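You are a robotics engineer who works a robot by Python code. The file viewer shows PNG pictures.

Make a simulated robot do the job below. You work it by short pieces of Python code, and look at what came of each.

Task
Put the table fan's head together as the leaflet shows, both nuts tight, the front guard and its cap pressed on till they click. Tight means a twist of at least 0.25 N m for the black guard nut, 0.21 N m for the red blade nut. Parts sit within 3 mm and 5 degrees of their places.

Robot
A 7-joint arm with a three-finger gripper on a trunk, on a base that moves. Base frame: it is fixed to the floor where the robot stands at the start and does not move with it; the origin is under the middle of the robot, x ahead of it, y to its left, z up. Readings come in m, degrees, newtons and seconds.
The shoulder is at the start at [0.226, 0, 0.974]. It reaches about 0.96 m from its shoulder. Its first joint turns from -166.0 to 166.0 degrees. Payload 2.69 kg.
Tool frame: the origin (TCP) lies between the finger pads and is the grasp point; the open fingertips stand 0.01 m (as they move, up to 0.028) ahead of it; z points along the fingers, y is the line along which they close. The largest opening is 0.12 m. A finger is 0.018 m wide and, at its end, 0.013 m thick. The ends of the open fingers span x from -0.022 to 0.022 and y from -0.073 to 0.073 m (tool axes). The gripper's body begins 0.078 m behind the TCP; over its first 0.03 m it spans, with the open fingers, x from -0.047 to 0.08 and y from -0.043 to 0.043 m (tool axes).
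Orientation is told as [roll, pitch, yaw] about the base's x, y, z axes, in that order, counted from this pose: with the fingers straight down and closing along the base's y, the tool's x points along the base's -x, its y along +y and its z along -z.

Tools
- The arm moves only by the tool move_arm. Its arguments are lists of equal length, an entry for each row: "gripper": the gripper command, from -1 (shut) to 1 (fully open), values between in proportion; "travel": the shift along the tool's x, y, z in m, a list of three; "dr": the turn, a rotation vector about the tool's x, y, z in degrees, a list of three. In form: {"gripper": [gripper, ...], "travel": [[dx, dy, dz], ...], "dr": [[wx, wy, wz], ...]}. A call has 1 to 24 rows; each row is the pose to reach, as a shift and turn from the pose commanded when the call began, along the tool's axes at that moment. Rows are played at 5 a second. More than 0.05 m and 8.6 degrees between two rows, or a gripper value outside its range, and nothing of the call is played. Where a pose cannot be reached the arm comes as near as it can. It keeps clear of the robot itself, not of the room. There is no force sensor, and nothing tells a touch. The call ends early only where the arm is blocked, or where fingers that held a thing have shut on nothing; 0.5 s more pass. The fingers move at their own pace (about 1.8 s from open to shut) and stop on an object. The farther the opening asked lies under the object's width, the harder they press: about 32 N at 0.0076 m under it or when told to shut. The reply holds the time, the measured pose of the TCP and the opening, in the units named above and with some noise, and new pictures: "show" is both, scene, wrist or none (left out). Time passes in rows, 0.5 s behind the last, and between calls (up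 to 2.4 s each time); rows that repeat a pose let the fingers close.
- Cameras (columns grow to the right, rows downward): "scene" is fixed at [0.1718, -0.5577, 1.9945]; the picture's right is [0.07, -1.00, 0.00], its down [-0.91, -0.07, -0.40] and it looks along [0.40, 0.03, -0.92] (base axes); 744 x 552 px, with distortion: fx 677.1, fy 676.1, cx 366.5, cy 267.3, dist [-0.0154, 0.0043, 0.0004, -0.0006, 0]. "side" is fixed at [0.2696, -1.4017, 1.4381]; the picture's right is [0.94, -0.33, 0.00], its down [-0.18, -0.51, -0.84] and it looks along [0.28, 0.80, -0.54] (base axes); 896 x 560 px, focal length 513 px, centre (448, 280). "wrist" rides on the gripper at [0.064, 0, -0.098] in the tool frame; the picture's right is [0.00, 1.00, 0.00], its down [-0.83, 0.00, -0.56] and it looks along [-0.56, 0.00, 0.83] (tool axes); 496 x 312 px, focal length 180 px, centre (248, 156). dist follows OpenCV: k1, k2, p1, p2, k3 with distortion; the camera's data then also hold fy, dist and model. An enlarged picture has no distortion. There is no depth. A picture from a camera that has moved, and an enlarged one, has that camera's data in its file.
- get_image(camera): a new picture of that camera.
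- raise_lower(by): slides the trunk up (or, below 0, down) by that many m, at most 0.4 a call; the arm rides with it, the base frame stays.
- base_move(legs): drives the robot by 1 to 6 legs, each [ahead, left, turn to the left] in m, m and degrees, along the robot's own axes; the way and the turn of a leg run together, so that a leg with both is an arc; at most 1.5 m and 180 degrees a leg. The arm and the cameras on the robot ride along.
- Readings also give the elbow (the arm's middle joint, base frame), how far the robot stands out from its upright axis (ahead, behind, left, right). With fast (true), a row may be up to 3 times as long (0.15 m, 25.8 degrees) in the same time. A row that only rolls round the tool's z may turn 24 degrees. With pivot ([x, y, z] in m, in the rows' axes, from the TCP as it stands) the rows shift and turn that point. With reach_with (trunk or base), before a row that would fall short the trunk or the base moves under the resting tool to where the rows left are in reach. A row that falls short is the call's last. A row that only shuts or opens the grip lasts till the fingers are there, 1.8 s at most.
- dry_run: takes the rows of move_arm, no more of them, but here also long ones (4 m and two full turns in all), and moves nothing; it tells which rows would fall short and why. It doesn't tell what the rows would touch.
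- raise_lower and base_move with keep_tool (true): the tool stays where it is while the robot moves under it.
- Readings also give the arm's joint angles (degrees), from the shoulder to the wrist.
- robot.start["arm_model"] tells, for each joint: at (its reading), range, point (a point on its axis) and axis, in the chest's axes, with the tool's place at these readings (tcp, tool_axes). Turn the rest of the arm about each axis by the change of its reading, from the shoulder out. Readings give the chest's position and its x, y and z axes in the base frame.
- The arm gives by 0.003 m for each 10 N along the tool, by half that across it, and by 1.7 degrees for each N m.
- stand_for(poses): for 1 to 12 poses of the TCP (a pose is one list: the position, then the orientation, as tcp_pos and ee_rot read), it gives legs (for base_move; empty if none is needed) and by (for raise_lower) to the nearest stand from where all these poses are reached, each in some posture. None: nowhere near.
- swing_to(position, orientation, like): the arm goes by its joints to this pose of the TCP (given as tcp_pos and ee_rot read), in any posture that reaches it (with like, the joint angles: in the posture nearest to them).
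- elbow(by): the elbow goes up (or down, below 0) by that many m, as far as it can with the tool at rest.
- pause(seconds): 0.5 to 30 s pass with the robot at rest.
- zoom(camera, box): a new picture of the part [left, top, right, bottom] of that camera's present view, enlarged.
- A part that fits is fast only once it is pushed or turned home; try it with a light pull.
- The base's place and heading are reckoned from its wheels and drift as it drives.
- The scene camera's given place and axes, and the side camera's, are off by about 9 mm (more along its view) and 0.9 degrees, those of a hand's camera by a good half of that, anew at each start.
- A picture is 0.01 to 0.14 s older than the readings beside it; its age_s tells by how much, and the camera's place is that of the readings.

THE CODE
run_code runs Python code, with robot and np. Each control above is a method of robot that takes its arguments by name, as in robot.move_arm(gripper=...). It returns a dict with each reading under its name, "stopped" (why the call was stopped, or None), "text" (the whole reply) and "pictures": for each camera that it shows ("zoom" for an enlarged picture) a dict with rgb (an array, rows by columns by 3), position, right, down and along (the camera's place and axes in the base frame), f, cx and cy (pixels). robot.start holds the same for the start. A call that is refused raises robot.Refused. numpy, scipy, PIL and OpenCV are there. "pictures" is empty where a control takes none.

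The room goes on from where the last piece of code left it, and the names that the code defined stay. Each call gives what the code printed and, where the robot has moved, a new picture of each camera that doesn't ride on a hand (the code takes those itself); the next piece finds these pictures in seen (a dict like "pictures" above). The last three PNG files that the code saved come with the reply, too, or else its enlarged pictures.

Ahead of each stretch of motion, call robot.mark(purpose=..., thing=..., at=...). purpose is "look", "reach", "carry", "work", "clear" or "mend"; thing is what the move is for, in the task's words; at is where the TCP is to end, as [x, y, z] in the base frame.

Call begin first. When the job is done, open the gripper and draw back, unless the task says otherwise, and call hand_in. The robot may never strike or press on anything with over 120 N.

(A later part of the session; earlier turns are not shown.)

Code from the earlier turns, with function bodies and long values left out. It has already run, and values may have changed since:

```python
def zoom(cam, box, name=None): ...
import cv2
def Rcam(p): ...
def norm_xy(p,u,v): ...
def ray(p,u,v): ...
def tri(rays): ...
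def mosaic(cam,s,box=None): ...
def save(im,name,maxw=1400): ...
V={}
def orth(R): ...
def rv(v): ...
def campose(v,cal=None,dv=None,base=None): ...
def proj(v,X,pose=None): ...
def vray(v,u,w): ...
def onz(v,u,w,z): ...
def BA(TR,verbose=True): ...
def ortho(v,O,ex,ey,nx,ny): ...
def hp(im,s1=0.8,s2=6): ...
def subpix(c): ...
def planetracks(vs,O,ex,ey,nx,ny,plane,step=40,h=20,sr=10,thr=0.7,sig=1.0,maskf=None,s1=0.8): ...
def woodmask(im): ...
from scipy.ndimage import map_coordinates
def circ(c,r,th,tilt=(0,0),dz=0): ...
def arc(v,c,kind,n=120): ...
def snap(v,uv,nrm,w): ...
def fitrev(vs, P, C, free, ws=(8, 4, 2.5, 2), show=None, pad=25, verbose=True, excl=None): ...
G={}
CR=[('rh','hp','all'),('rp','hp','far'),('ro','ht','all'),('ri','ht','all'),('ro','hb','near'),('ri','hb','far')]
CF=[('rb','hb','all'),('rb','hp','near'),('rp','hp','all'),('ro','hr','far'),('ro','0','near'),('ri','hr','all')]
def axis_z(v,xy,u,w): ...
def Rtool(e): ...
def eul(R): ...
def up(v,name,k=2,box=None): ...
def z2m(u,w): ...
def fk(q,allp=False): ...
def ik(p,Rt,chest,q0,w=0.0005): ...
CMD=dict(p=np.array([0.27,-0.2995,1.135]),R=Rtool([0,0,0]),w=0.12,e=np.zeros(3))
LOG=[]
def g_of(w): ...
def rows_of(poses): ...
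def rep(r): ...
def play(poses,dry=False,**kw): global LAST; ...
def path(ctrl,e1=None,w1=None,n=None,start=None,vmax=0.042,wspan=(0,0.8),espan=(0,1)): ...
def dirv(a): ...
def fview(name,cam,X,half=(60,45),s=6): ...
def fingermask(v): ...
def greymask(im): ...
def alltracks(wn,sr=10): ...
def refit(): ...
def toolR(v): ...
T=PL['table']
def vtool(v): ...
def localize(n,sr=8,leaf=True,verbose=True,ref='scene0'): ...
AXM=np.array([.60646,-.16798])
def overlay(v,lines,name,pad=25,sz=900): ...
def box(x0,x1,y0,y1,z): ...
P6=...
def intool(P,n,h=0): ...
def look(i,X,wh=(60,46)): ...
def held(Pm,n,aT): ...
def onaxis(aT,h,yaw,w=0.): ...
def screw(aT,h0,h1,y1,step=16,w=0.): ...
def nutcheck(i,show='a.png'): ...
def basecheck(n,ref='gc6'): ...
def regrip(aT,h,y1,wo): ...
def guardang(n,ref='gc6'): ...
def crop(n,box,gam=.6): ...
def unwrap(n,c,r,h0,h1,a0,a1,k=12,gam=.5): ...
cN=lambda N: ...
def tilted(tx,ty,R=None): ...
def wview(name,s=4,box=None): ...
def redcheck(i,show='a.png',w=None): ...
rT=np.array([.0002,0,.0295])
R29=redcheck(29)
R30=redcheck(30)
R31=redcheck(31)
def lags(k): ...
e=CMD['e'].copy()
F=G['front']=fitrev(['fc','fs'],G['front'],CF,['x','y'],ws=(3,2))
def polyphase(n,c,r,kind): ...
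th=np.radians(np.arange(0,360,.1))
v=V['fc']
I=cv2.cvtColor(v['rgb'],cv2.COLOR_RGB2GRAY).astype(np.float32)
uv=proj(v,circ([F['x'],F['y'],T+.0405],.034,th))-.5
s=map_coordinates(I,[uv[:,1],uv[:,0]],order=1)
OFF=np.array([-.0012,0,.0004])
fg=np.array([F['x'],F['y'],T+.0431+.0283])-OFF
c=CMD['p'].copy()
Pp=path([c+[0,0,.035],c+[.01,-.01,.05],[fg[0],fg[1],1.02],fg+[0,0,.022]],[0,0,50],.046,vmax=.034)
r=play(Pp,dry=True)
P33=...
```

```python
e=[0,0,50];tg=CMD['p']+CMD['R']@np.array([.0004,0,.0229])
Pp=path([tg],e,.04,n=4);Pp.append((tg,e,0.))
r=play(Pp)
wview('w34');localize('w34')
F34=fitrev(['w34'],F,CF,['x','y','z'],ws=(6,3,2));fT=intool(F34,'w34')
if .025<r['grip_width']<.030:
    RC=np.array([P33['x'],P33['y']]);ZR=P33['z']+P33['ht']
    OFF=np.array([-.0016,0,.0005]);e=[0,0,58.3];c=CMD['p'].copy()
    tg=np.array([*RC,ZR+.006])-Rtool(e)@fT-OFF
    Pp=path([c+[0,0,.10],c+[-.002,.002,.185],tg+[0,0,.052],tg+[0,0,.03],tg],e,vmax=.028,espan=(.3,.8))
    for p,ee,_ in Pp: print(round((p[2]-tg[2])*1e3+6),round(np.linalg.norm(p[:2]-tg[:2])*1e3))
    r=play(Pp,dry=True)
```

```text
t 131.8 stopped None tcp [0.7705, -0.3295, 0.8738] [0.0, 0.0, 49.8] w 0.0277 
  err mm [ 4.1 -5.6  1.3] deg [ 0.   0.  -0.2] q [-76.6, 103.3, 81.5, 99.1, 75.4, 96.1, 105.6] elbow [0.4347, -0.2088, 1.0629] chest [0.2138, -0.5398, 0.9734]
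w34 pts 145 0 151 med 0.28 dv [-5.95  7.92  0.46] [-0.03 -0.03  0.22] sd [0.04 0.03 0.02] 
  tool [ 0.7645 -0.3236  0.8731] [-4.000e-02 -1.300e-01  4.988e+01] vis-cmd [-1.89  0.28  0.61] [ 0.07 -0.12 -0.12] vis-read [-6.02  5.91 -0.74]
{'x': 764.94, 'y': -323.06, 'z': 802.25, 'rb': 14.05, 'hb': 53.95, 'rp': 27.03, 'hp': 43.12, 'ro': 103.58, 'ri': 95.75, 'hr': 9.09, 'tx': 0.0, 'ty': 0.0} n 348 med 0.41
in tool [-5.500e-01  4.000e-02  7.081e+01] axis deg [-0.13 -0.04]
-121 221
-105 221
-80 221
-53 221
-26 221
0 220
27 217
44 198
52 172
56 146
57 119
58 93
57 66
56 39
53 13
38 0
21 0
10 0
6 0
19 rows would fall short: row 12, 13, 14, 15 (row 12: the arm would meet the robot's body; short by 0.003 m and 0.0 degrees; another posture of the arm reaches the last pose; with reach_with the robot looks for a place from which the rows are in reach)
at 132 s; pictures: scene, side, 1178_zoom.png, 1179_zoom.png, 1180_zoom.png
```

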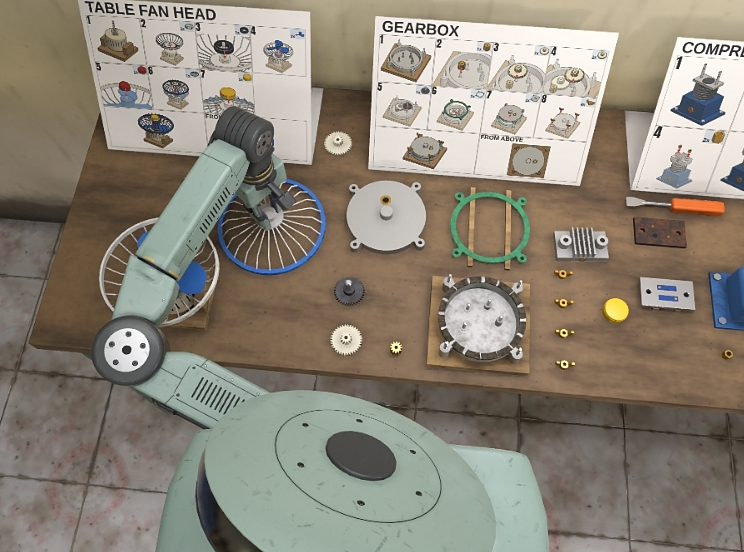

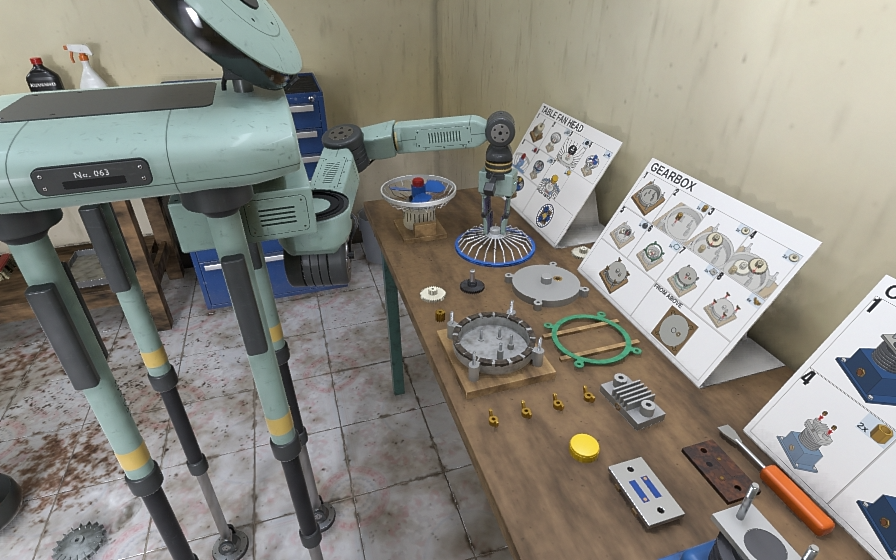

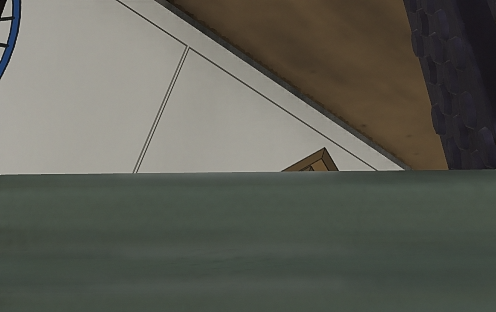

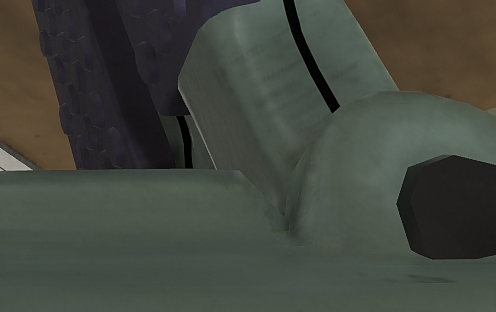

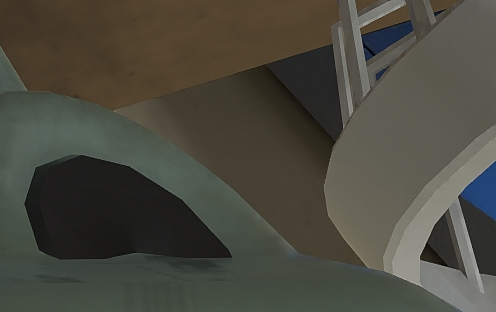

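```python
u=(c-tg);u[2]=0;u/=np.linalg.norm(u)
Pp=path([c+[0,0,.10],c+[-.001,.001,.168],tg+u*.11+[0,0,.038],tg+u*.05+[0,0,.034],tg+[0,0,.018],tg],e,vmax=.028,espan=(.3,.8))
for p,ee,_ in Pp: print(round((p[2]-tg[2])*1e3+6),round(np.linalg.norm(p[:2]-tg[:2])*1e3))
r=play(Pp,dry=True)
def look2(i):
    X=np.array([*AXM,T+.14]);wview(f'w{i}');localize(f'w{i}');fview(f'gs{i}','side',X,(60,46));fview(f'gc{i}','scene',X,(78,70),5);return [f'w{i}',f'gs{i}',f'gc{i}']
if 'every row is in reach' in r['text']:
    robot.mark(purpose='carry',thing='front guard',at=(tg-[0,0,.008]).tolist())
    play(Pp)
    vs=look2(35)
    F35=fitrev(vs,held(F,'w35',fT),CF,['x','y','z','tx','ty'],ws=(6,3,2),show='a.png');intool(F35,'w35');print('above rim',(F35['z']-ZR)*1e3,RC)
    _=fitrev(vs[1:],F35,CF,['x','y','z','tx','ty'],ws=(3,2))
    up(V['gs35'],'b.png')
```

```text
-120 221
-104 221
-78 221
-50 221
-22 221
6 221
30 209
40 183
42 155
43 127
43 100
41 72
37 44
30 20
20 5
10 0
6 0
17 rows every row is in reach
t 135.7 stopped None tcp [0.6143, -0.1726, 1.0078] [-0.2, -0.2, 58.0] w 0.0277 
  err mm [ 6.  -3.8  1.6] deg [ 0.06 -0.28 -0.3 ] q [-102.8, 111.5, 68.9, 93.6, 66.1, 108.0, 122.9] elbow [0.2778, -0.2135, 1.1162] chest [0.2138, -0.5399, 0.9733]
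w35 pts 50 0 92 med 0.11 dv [-7.37  6.57  0.72] [-0.25  0.07  0.22] sd [0.2  0.38 0.52] 
  tool [ 0.6064 -0.1689  1.0081] [-0.08 -0.3  58.18] vis-cmd [-1.89 -0.02  1.87] [ 0.21 -0.22 -0.12] vis-read [-7.9   3.73  0.28]
{'x': 607.03, 'y': -168.2, 'z': 937.09, 'rb': 14.05, 'hb': 53.95, 'rp': 27.03, 'hp': 43.12, 'ro': 103.58, 'ri': 95.75, 'hr': 9.09, 'tx': 0.09, 'ty': -0.19} n 1213 med 0.43
in tool [-0.53 -0.09 71.  ] axis deg [-0.12  0.04]
above rim 7.187482196039374 [ 0.6069367  -0.16835869]
{'x': 607.03, 'y': -168.43, 'z': 937.15, 'rb': 14.05, 'hb': 53.95, 'rp': 27.03, 'hp': 43.12, 'ro': 103.58, 'ri': 95.75, 'hr': 9.09, 'tx': 0.07, 'ty': -0.19} n 855 med 0.32
at 136 s; pictures: scene, side, a.png, b.png
```

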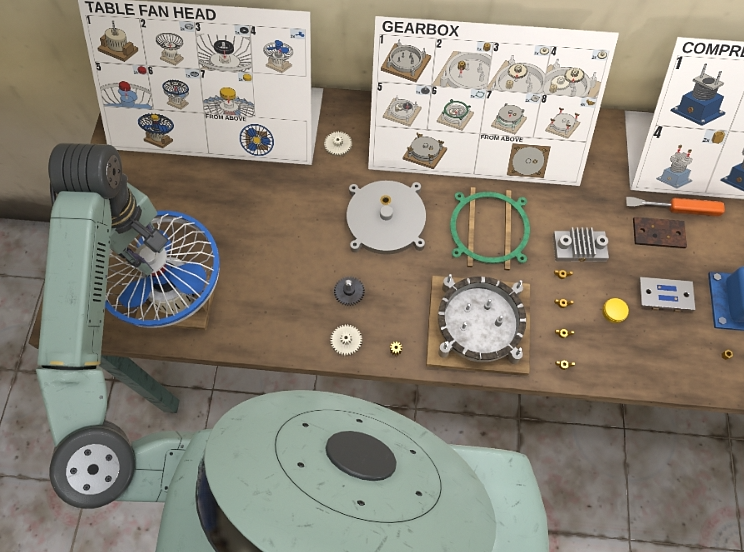

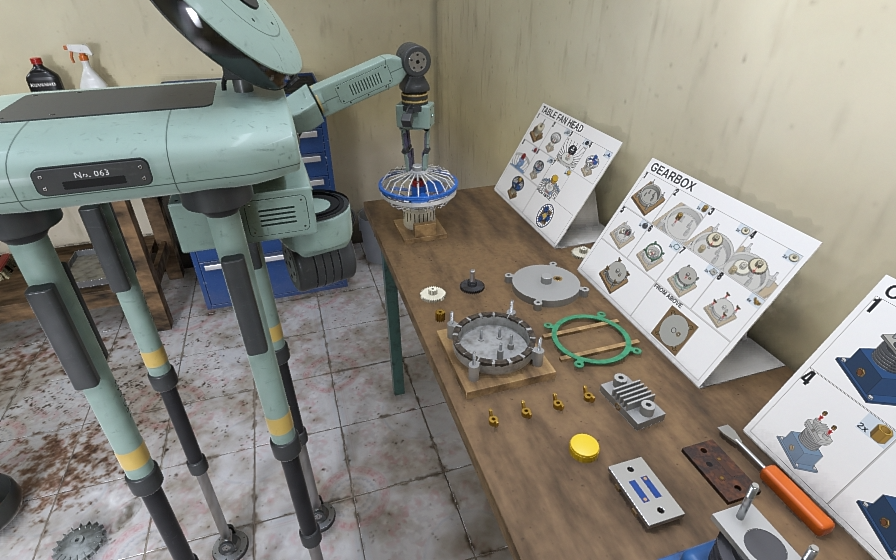

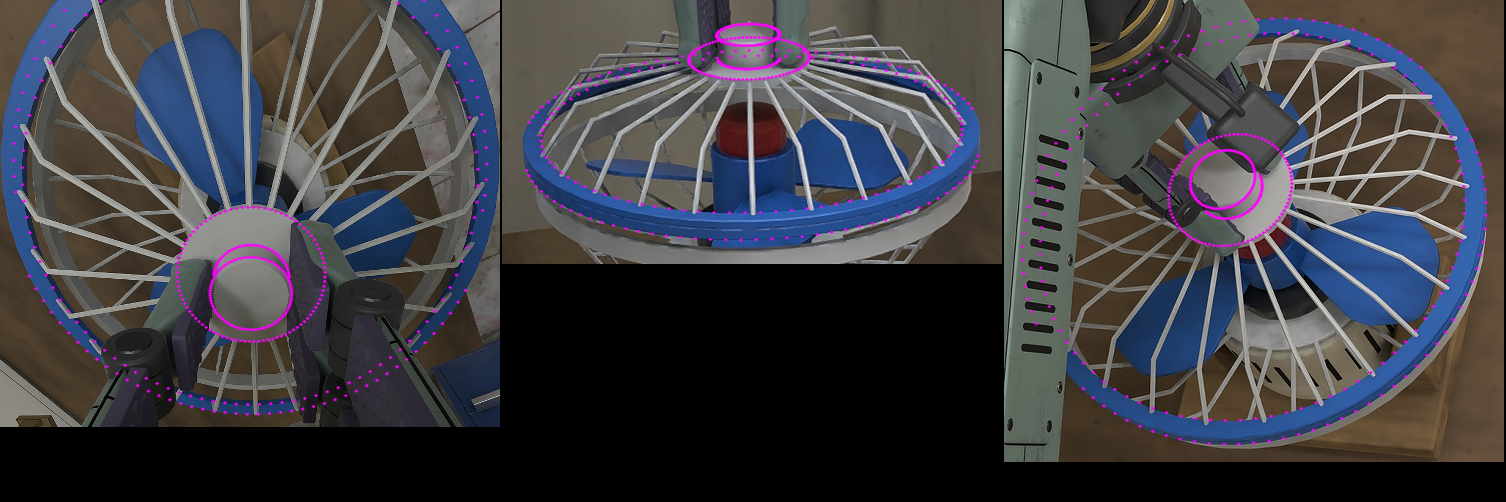

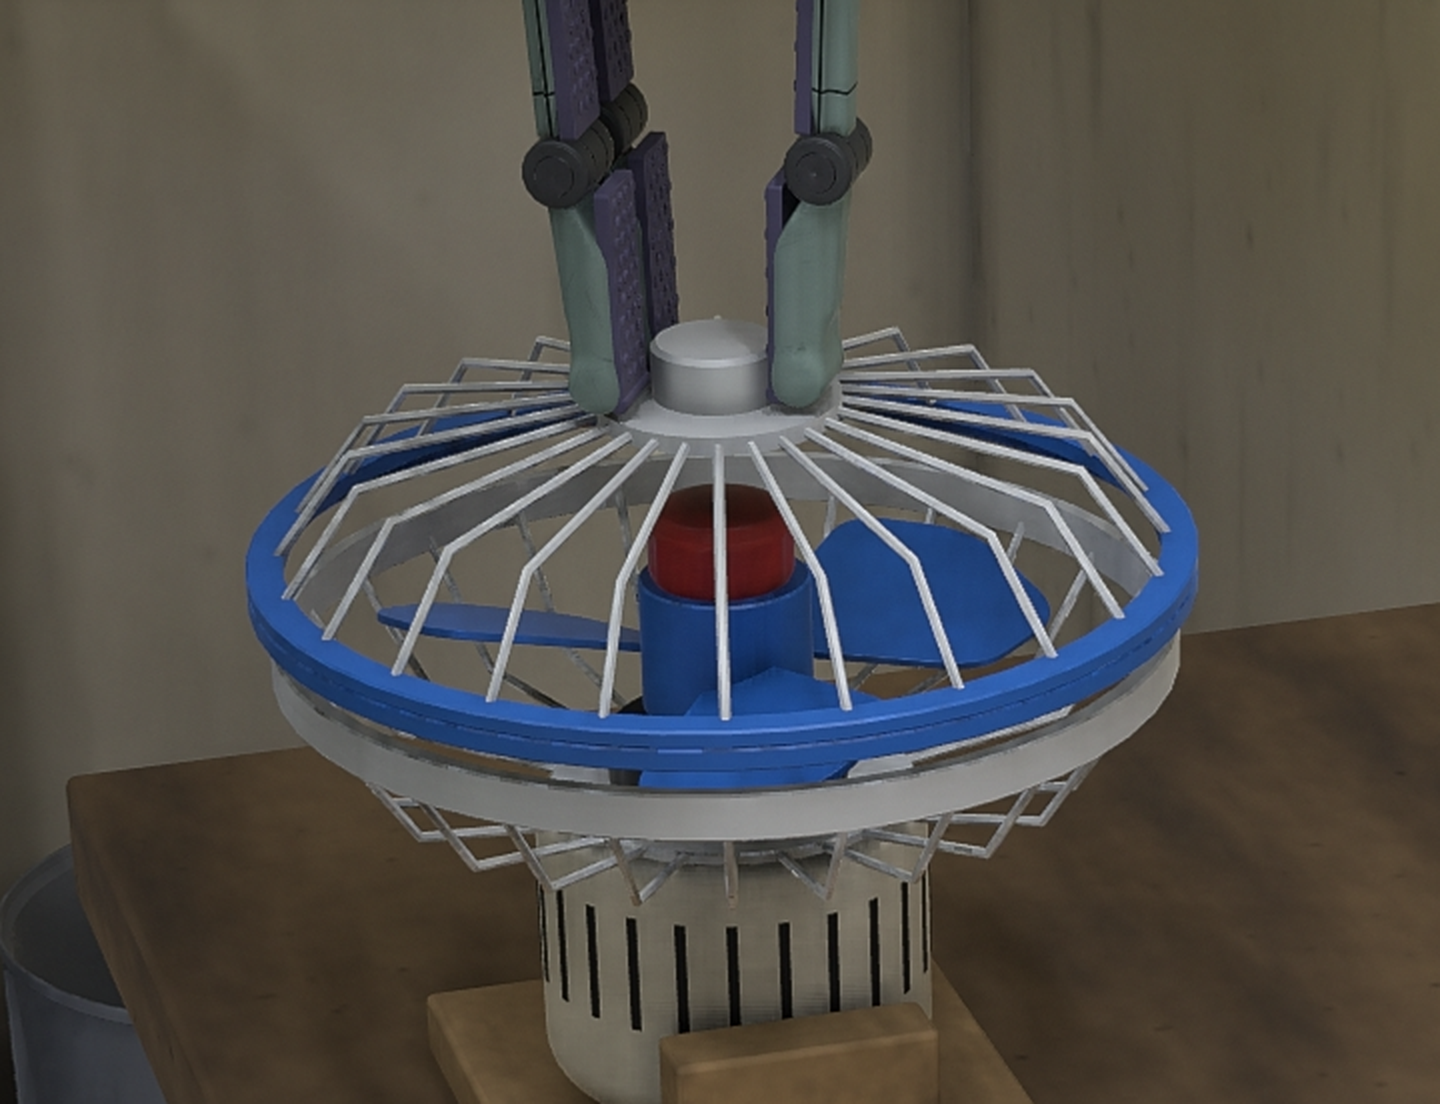

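```python
c0=CMD['p'].copy();z0=F35['z'];fT=intool(F35,'w35')
robot.mark(purpose='work',thing='front guard',at=(c0-[0,0,.013]).tolist())
r=play([(c0-[0,0,d],e,0) for d in(.003,.006,.0085,.011,.014,.017,.020)])
def frontcheck(i):
    vs=look2(i)
    N=fitrev(vs,held(F,vs[0],fT),CF,['x','y','z','tx','ty'],ws=(6,3,2));a=intool(N,vs[0])
    print('above rim',round((N['z']-ZR)*1e3,2),'arm give mm',round((N['z']+a[2]-(z0+fT[2]+CMD['p'][2]-c0[2]))*1e3,2))
    up(V[vs[1]],'b.png');return N
F36=frontcheck(36)
```

```text
in tool [-0.53 -0.09 71.  ] axis deg [-0.12  0.04]
t 137.3 stopped None tcp [0.616, -0.1729, 0.996] [-0.1, -0.6, 58.0] w 0.0277 
  err mm [ 7.7 -4.1  9.8] deg [ 0.46 -0.4  -0.3 ] q [-103.2, 110.3, 69.5, 95.2, 67.2, 106.9, 122.4] elbow [0.2745, -0.2082, 1.1107] chest [0.2144, -0.5406, 0.9744]
w36 pts 52 0 90 med 0.11 dv [-8.05  7.9   1.18] [-0.04  0.03  0.26] sd [0.18 0.35 0.5 ] 
  tool [ 0.6064 -0.1686  0.996 ] [-0.15 -0.61 58.16] vis-cmd [-1.9   0.2   9.75] [ 0.44 -0.45 -0.14] vis-read [-9.61  4.26 -0.04]
{'x': 607.06, 'y': -167.98, 'z': 924.97, 'rb': 14.05, 'hb': 53.95, 'rp': 27.03, 'hp': 43.12, 'ro': 103.58, 'ri': 95.75, 'hr': 9.09, 'tx': -0.08, 'ty': -0.08} n 1224 med 0.48
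in tool [-1.6e-01 -4.0e-02  7.1e+01] axis deg [-0.64 -0.03]
above rim -4.94 arm give mm 7.88
at 137 s; pictures: scene, side, b.png
```

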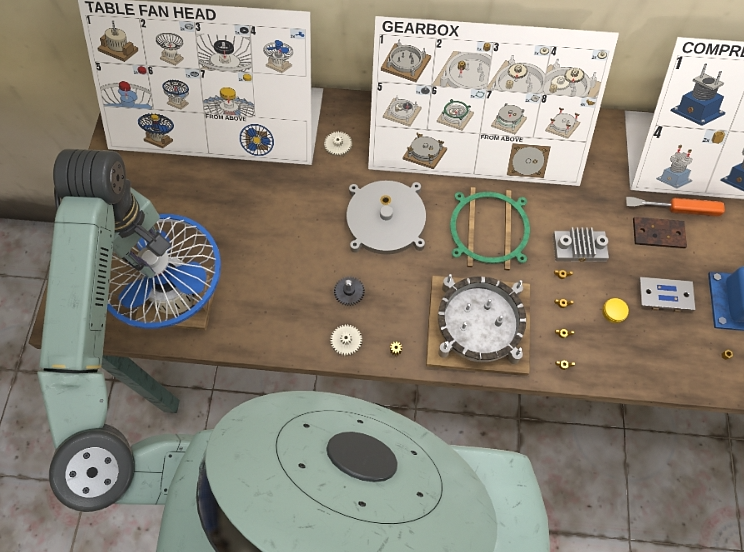

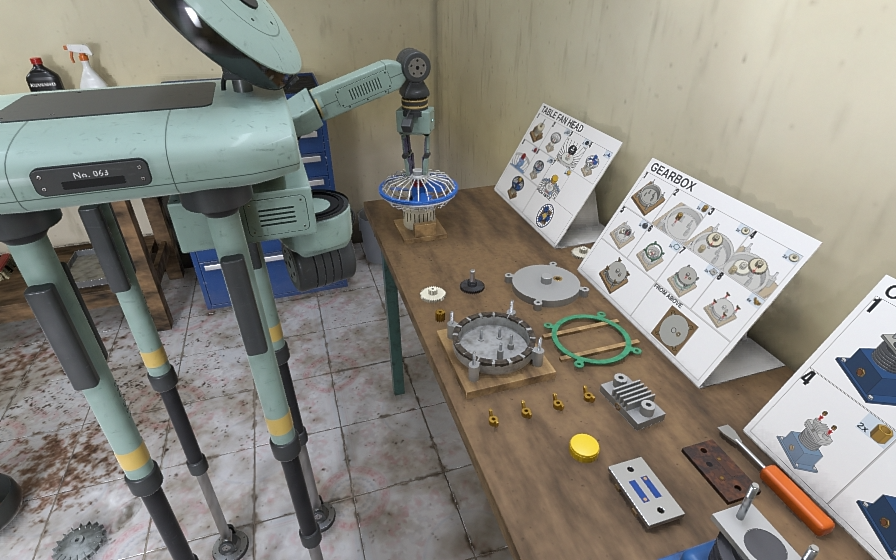

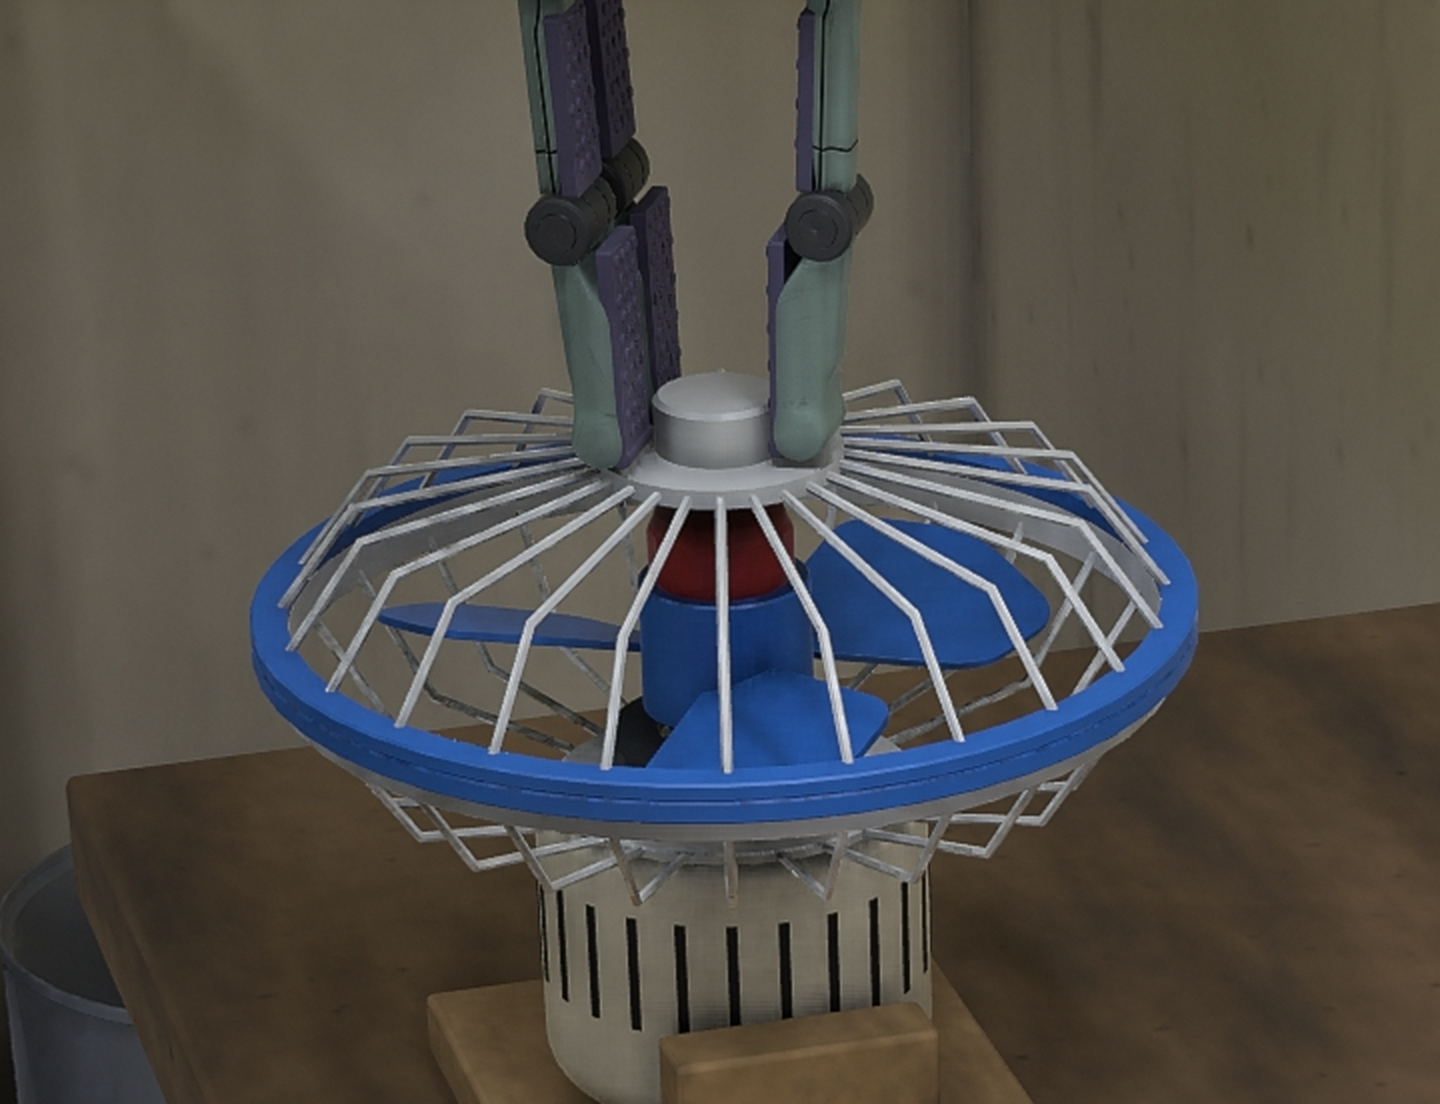

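```python
r=play([(c0-[0,0,d],e,0) for d in(.016,.0125,.0100)])
F37=frontcheck(37)
fview('gcb','scene',[*AXM,T+.06],(75,70),5);basecheck('gcb')
```

```text
t 138.1 stopped None tcp [0.6161, -0.1728, 0.996] [0.0, -0.3, 58.0] w 0.0277 
  err mm [ 7.8 -4.  -0.2] deg [ 0.25 -0.16 -0.3 ] q [-103.1, 110.4, 69.4, 95.0, 67.0, 107.1, 122.4] elbow [0.2745, -0.2082, 1.1107] chest [0.2142, -0.539, 0.9735]
w37 pts 53 0 90 med 0.12 dv [-7.78  9.22  0.01] [-0.08  0.03  0.2 ] sd [0.18 0.36 0.49] 
  tool [ 0.6063 -0.1681  0.9956] [-0.22 -0.43 58.1 ] vis-cmd [-1.99  0.74 -0.59] [ 0.25 -0.41 -0.2 ] vis-read [-9.8   4.7  -0.37]
{'x': 606.85, 'y': -167.66, 'z': 924.89, 'rb': 14.05, 'hb': 53.95, 'rp': 27.03, 'hp': 43.12, 'ro': 103.58, 'ri': 95.75, 'hr': 9.09, 'tx': -0.07, 'ty': -0.0} n 1207 med 0.59
in tool [-1.400e-01  4.000e-02  7.075e+01] axis deg [-0.49 -0.18]
above rim -5.02 arm give mm -2.46
cradle shift mm [(0.3, 0.0, 0.67), (0.0, 0.0, 0.96), (0.6, 3.9, 0.46)]
at 138 s; pictures: scene, side, b.png
```

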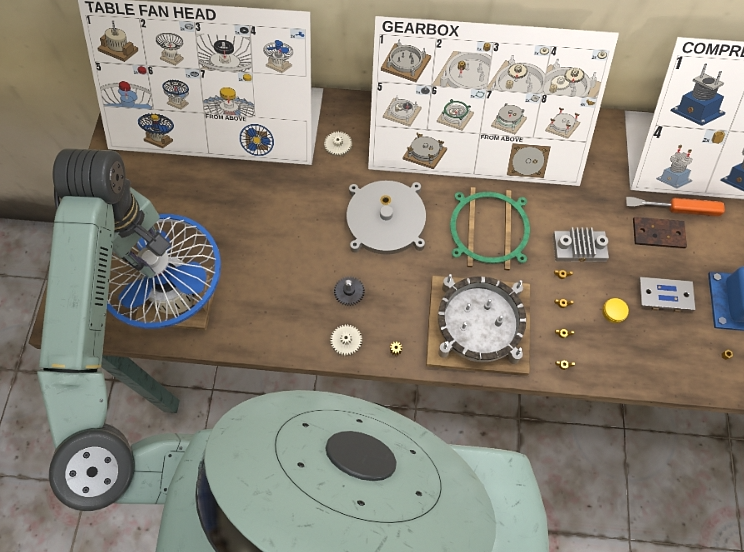

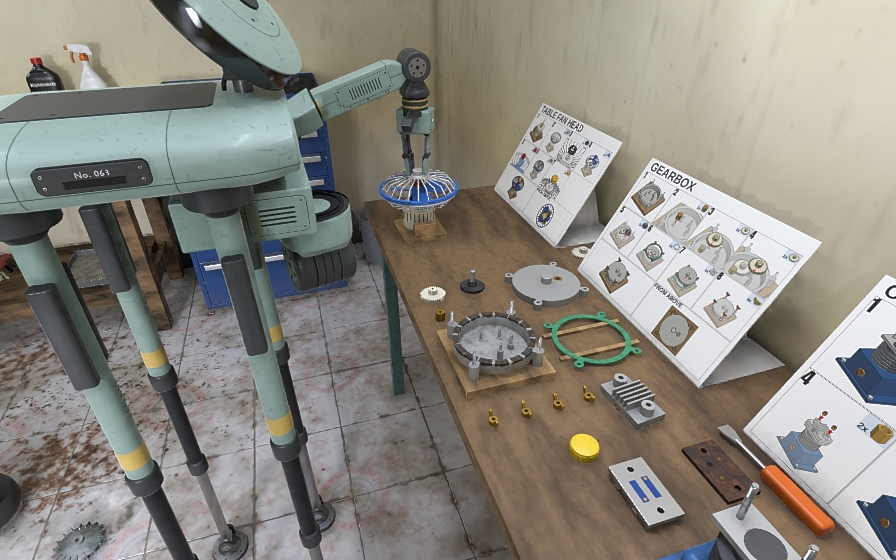

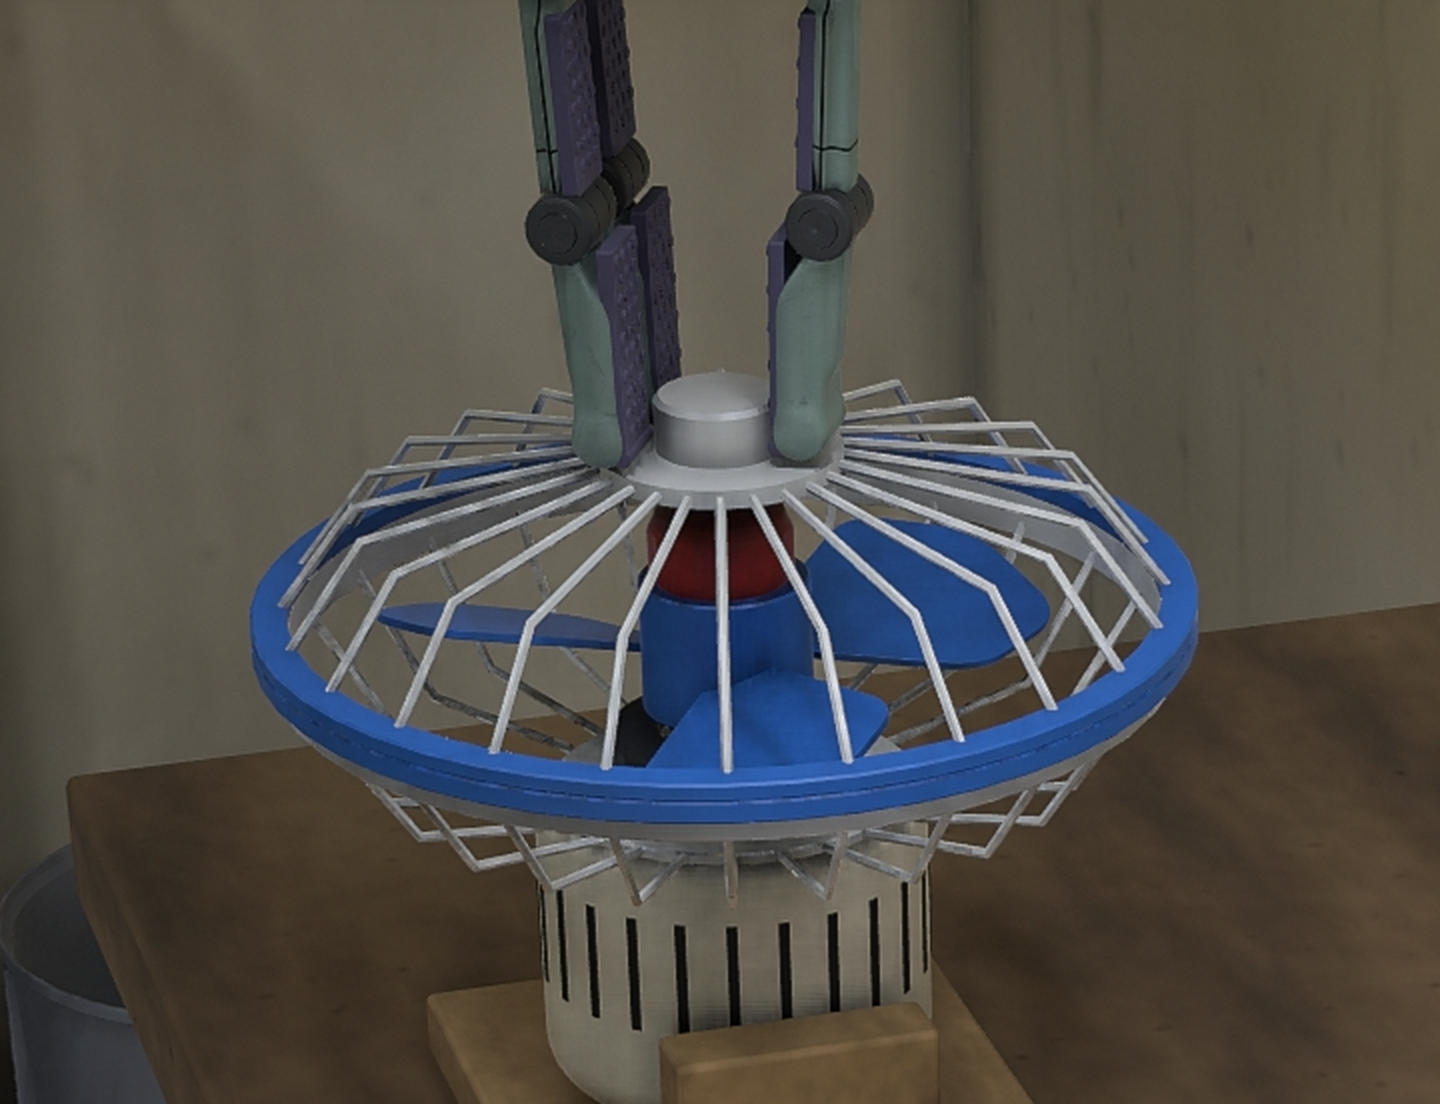

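```python
r=play([(c0-[0,0,.0085],e,0)])
F38=frontcheck(38)
for i in(36,37,38): _=fitrev([f'gs{i}',f'gc{i}'],F36,CF,['x','y','z','tx','ty'],ws=(3,2))
```

```text
t 138.4 stopped None tcp [0.6161, -0.1728, 0.996] [0.0, -0.2, 58.0] w 0.0277 
  err mm [ 7.8 -4.  -1.7] deg [ 0.17 -0.11 -0.3 ] q [-103.1, 110.4, 69.4, 94.9, 66.9, 107.2, 122.4] elbow [0.2745, -0.2082, 1.1107] chest [0.2145, -0.539, 0.9737]
w38 pts 52 0 88 med 0.11 dv [-7.59  8.57  0.22] [-0.05  0.12  0.29] sd [0.18 0.37 0.51] 
  tool [ 0.6065 -0.1688  0.9959] [-0.14 -0.32 58.2 ] vis-cmd [-1.76  0.09 -1.86] [ 0.2  -0.29 -0.11] vis-read [-9.58  4.04 -0.14]
{'x': 606.96, 'y': -168.25, 'z': 925.08, 'rb': 14.05, 'hb': 53.95, 'rp': 27.03, 'hp': 43.12, 'ro': 103.58, 'ri': 95.75, 'hr': 9.09, 'tx': -0.1, 'ty': 0.02} n 1230 med 0.38
in tool [-2.600e-01  6.000e-02  7.078e+01] axis deg [-0.41 -0.1 ]
above rim -4.83 arm give mm -3.73
{'x': 607.01, 'y': -168.36, 'z': 925.12, 'rb': 14.05, 'hb': 53.95, 'rp': 27.03, 'hp': 43.12, 'ro': 103.58, 'ri': 95.75, 'hr': 9.09, 'tx': -0.06, 'ty': -0.07} n 874 med 0.33
{'x': 606.99, 'y': -168.38, 'z': 925.12, 'rb': 14.05, 'hb': 53.95, 'rp': 27.03, 'hp': 43.12, 'ro': 103.58, 'ri': 95.75, 'hr': 9.09, 'tx': -0.1, 'ty': -0.03} n 864 med 0.33
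{'x': 607.0, 'y': -168.42, 'z': 925.12, 'rb': 14.05, 'hb': 53.95, 'rp': 27.03, 'hp': 43.12, 'ro': 103.58, 'ri': 95.75, 'hr': 9.09, 'tx': -0.12, 'ty': -0.03} n 874 med 0.33
at 138 s; pictures: scene, side, b.png
```

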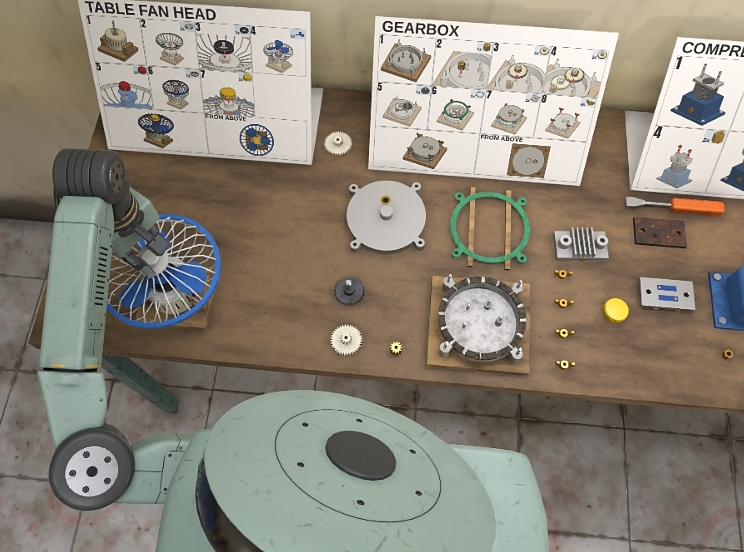

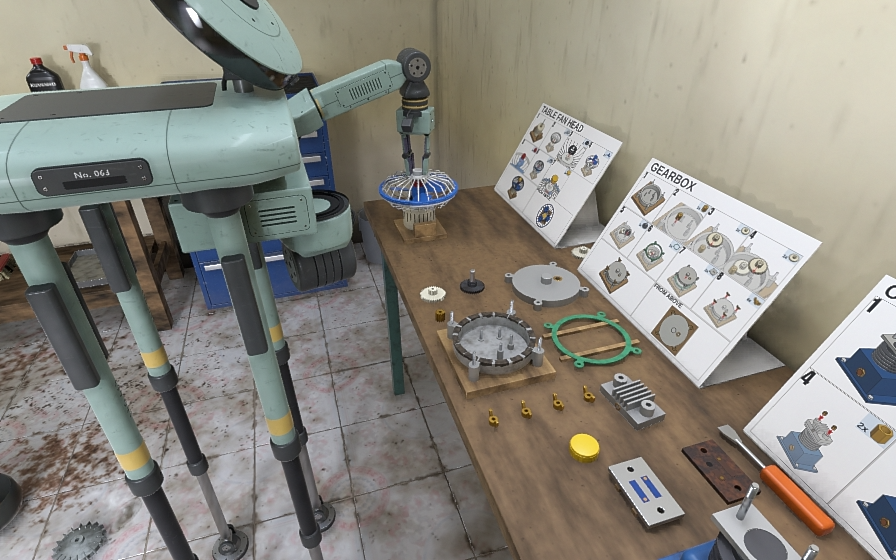

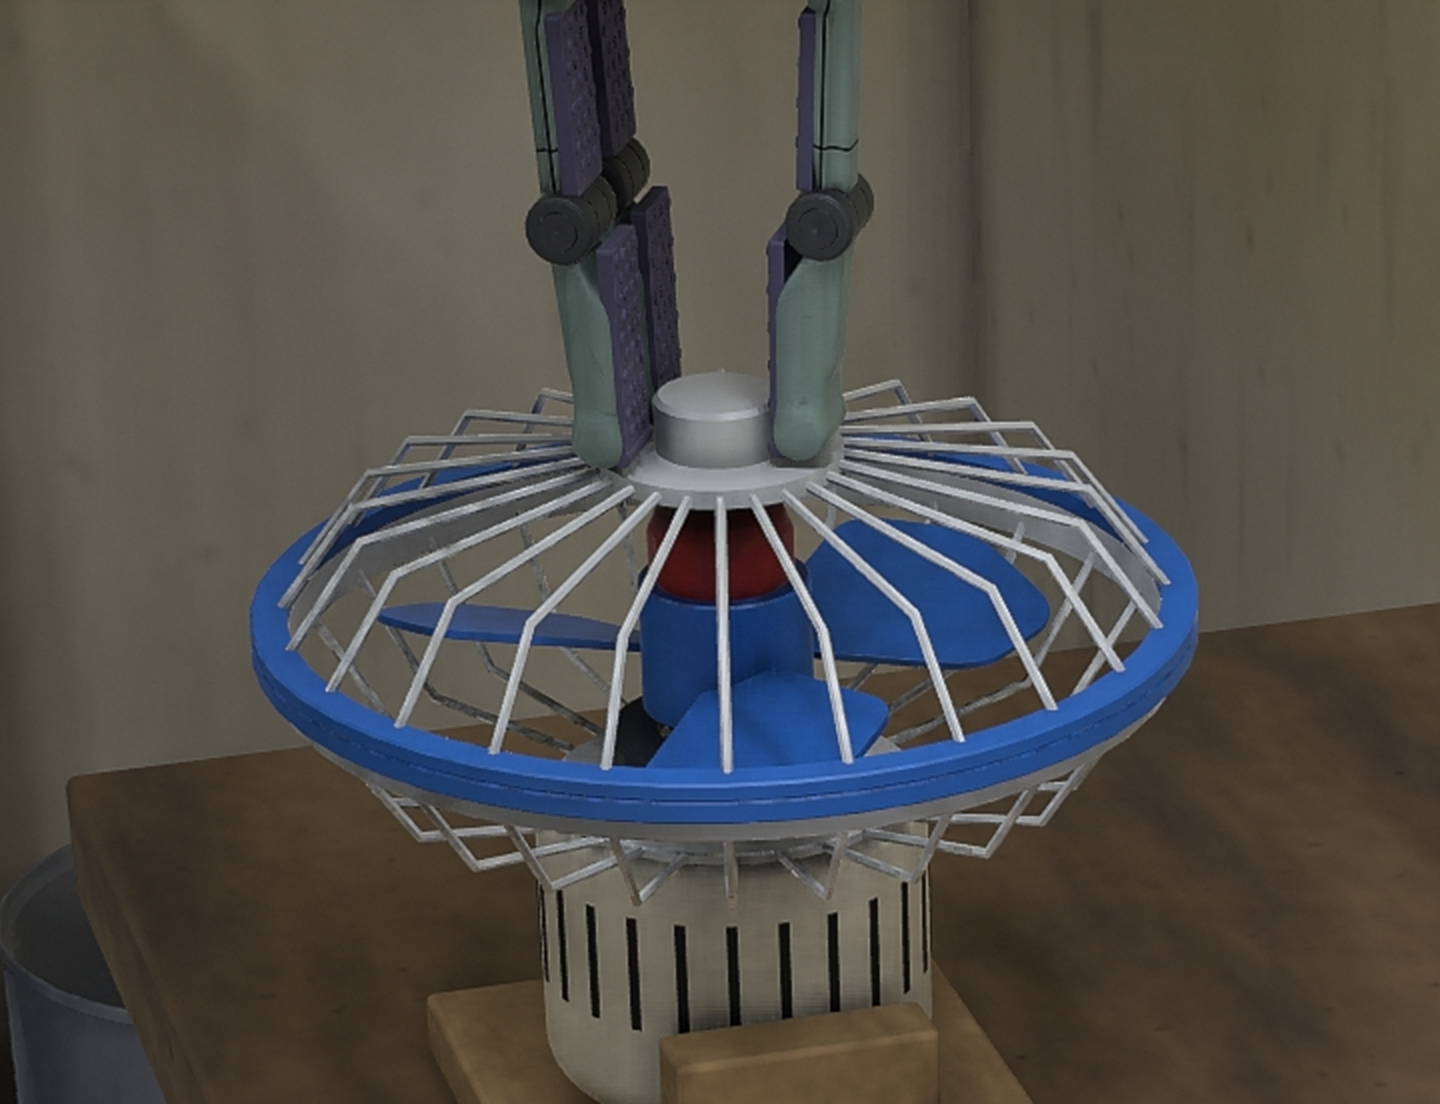

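```python
FG=_;c=CMD['p'].copy();e=[0,0,58.3]
OFF=np.array([.001,0,-.0018]);Y=G['yellow'];yg=np.array([Y['x'],Y['y'],T+.0305])-OFF
Pa=[(c,e,.042),(c+[0,0,.012],e,.044)]
Pb=path([c+[0,0,.034],c+[.02,-.05,.036],[.70,-.5,1.03],[.66,-.88,1.0],yg+[0,0,.09],yg+[0,0,.025]],e,.06,start=Pa[-1],n=23)
pp=np.array([Pa[-1][0]]+[p for p,_,_ in Pb]);print(np.linalg.norm(np.diff(pp,axis=0),axis=1).max())
for p,ee,_ in Pb: print((p-[0,0,.028]).round(3))
r=play(Pa[1:]+Pb,dry=True)
if 'every row is in reach' in r['text']:
    robot.mark(purpose='clear',thing='front guard',at=Pa[-1][0].tolist());play(Pa)
    robot.mark(purpose='reach',thing='cap',at=yg.tolist());play(Pb)
    vs=look(39,np.array([Y['x'],Y['y'],T+.02]),(70,60))
    CY=[('rt','ht','far'),('ro','0','near'),('rs','hs','near')]
    Y39=fitrev(['w39','gs39','scene0','side0'],dict(x=Y['x'],y=Y['y'],z=T,rt=.0205,ht=.0155,ro=.0217,rs=.0217,hs=.012),CY,['x','y','rt','ht','ro','rs','hs'],ws=(5,3,2),show='a.png');a=intool(Y39,'w39',.008)
    _=fitrev(['w39'],Y39,CY,['x','y'],ws=(3,2),show='b.png',pad=150);a=intool(_,'w39',.008)
```

```text
0.04566849539069317
[ 0.609 -0.171  0.993]
[ 0.618 -0.193  1.005]
[ 0.631 -0.234  1.005]
[ 0.643 -0.278  1.005]
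[ 0.655 -0.322  1.004]
[ 0.666 -0.366  1.004]
[ 0.675 -0.411  1.003]
[ 0.682 -0.456  1.001]
[ 0.685 -0.502  0.999]
[ 0.687 -0.547  0.997]
[ 0.687 -0.593  0.994]
[ 0.684 -0.638  0.991]
[ 0.681 -0.684  0.987]
[ 0.676 -0.729  0.984]
[ 0.671 -0.774  0.978]
[ 0.665 -0.819  0.971]
[ 0.658 -0.863  0.962]
[ 0.651 -0.905  0.947]
[ 0.641 -0.94   0.92 ]
[ 0.634 -0.961  0.885]
[ 0.632 -0.969  0.857]
[ 0.631 -0.971  0.839]
[ 0.631 -0.971  0.832]
24 rows every row is in reach
t 139.9 stopped None tcp [0.6138, -0.1736, 1.0105] [0.0, -0.2, 58.0] w 0.0446 
  err mm [ 5.5 -4.8  0.8] deg [ 0.17 -0.11 -0.3 ] q [-102.8, 111.5, 68.4, 93.4, 66.1, 108.5, 122.8] elbow [0.2795, -0.2109, 1.1178] chest [0.2142, -0.5392, 0.9739]
t 144.9 stopped None tcp [0.6328, -0.9742, 0.8583] [0.1, -0.2, 58.2] w 0.0581 
  err mm [ 1.8 -3.6 -1.4] deg [ 0.22 -0.02 -0.1 ] q [6.1, 107.0, 89.1, 91.6, 73.0, 90.6, 23.4] elbow [0.6516, -0.6162, 1.0788] chest [0.2159, -0.5399, 0.9739]
w39 pts 188 0 188 med 0.3 dv [-2.07  5.3   1.09] [-0.09  0.04  0.27] sd [0.02 0.03 0.02] 
  tool [ 0.6314 -0.9713  0.858 ] [ 5.000e-02 -2.900e-01  5.845e+01] vis-cmd [ 0.49 -0.64 -1.68] [ 0.27 -0.11  0.15] vis-read [-1.36  2.92 -0.33]
{'x': 632.09, 'y': -970.74, 'z': 802.35, 'rt': 21.04, 'ht': 15.25, 'ro': 21.75, 'rs': 22.07, 'hs': 11.87, 'tx': 0.0, 'ty': 0.0} n 718 med 0.16
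in tool [-0.56 -0.3  47.62] axis deg [-0.29  0.05]
{'x': 632.08, 'y': -970.77, 'z': 802.35, 'rt': 21.04, 'ht': 15.25, 'ro': 21.75, 'rs': 22.07, 'hs': 11.87, 'tx': 0.0, 'ty': 0.0} n 178 med 0.22
in tool [-0.53 -0.32 47.62] axis deg [-0.29  0.05]
at 145 s; pictures: scene, side, a.png, b.png
```

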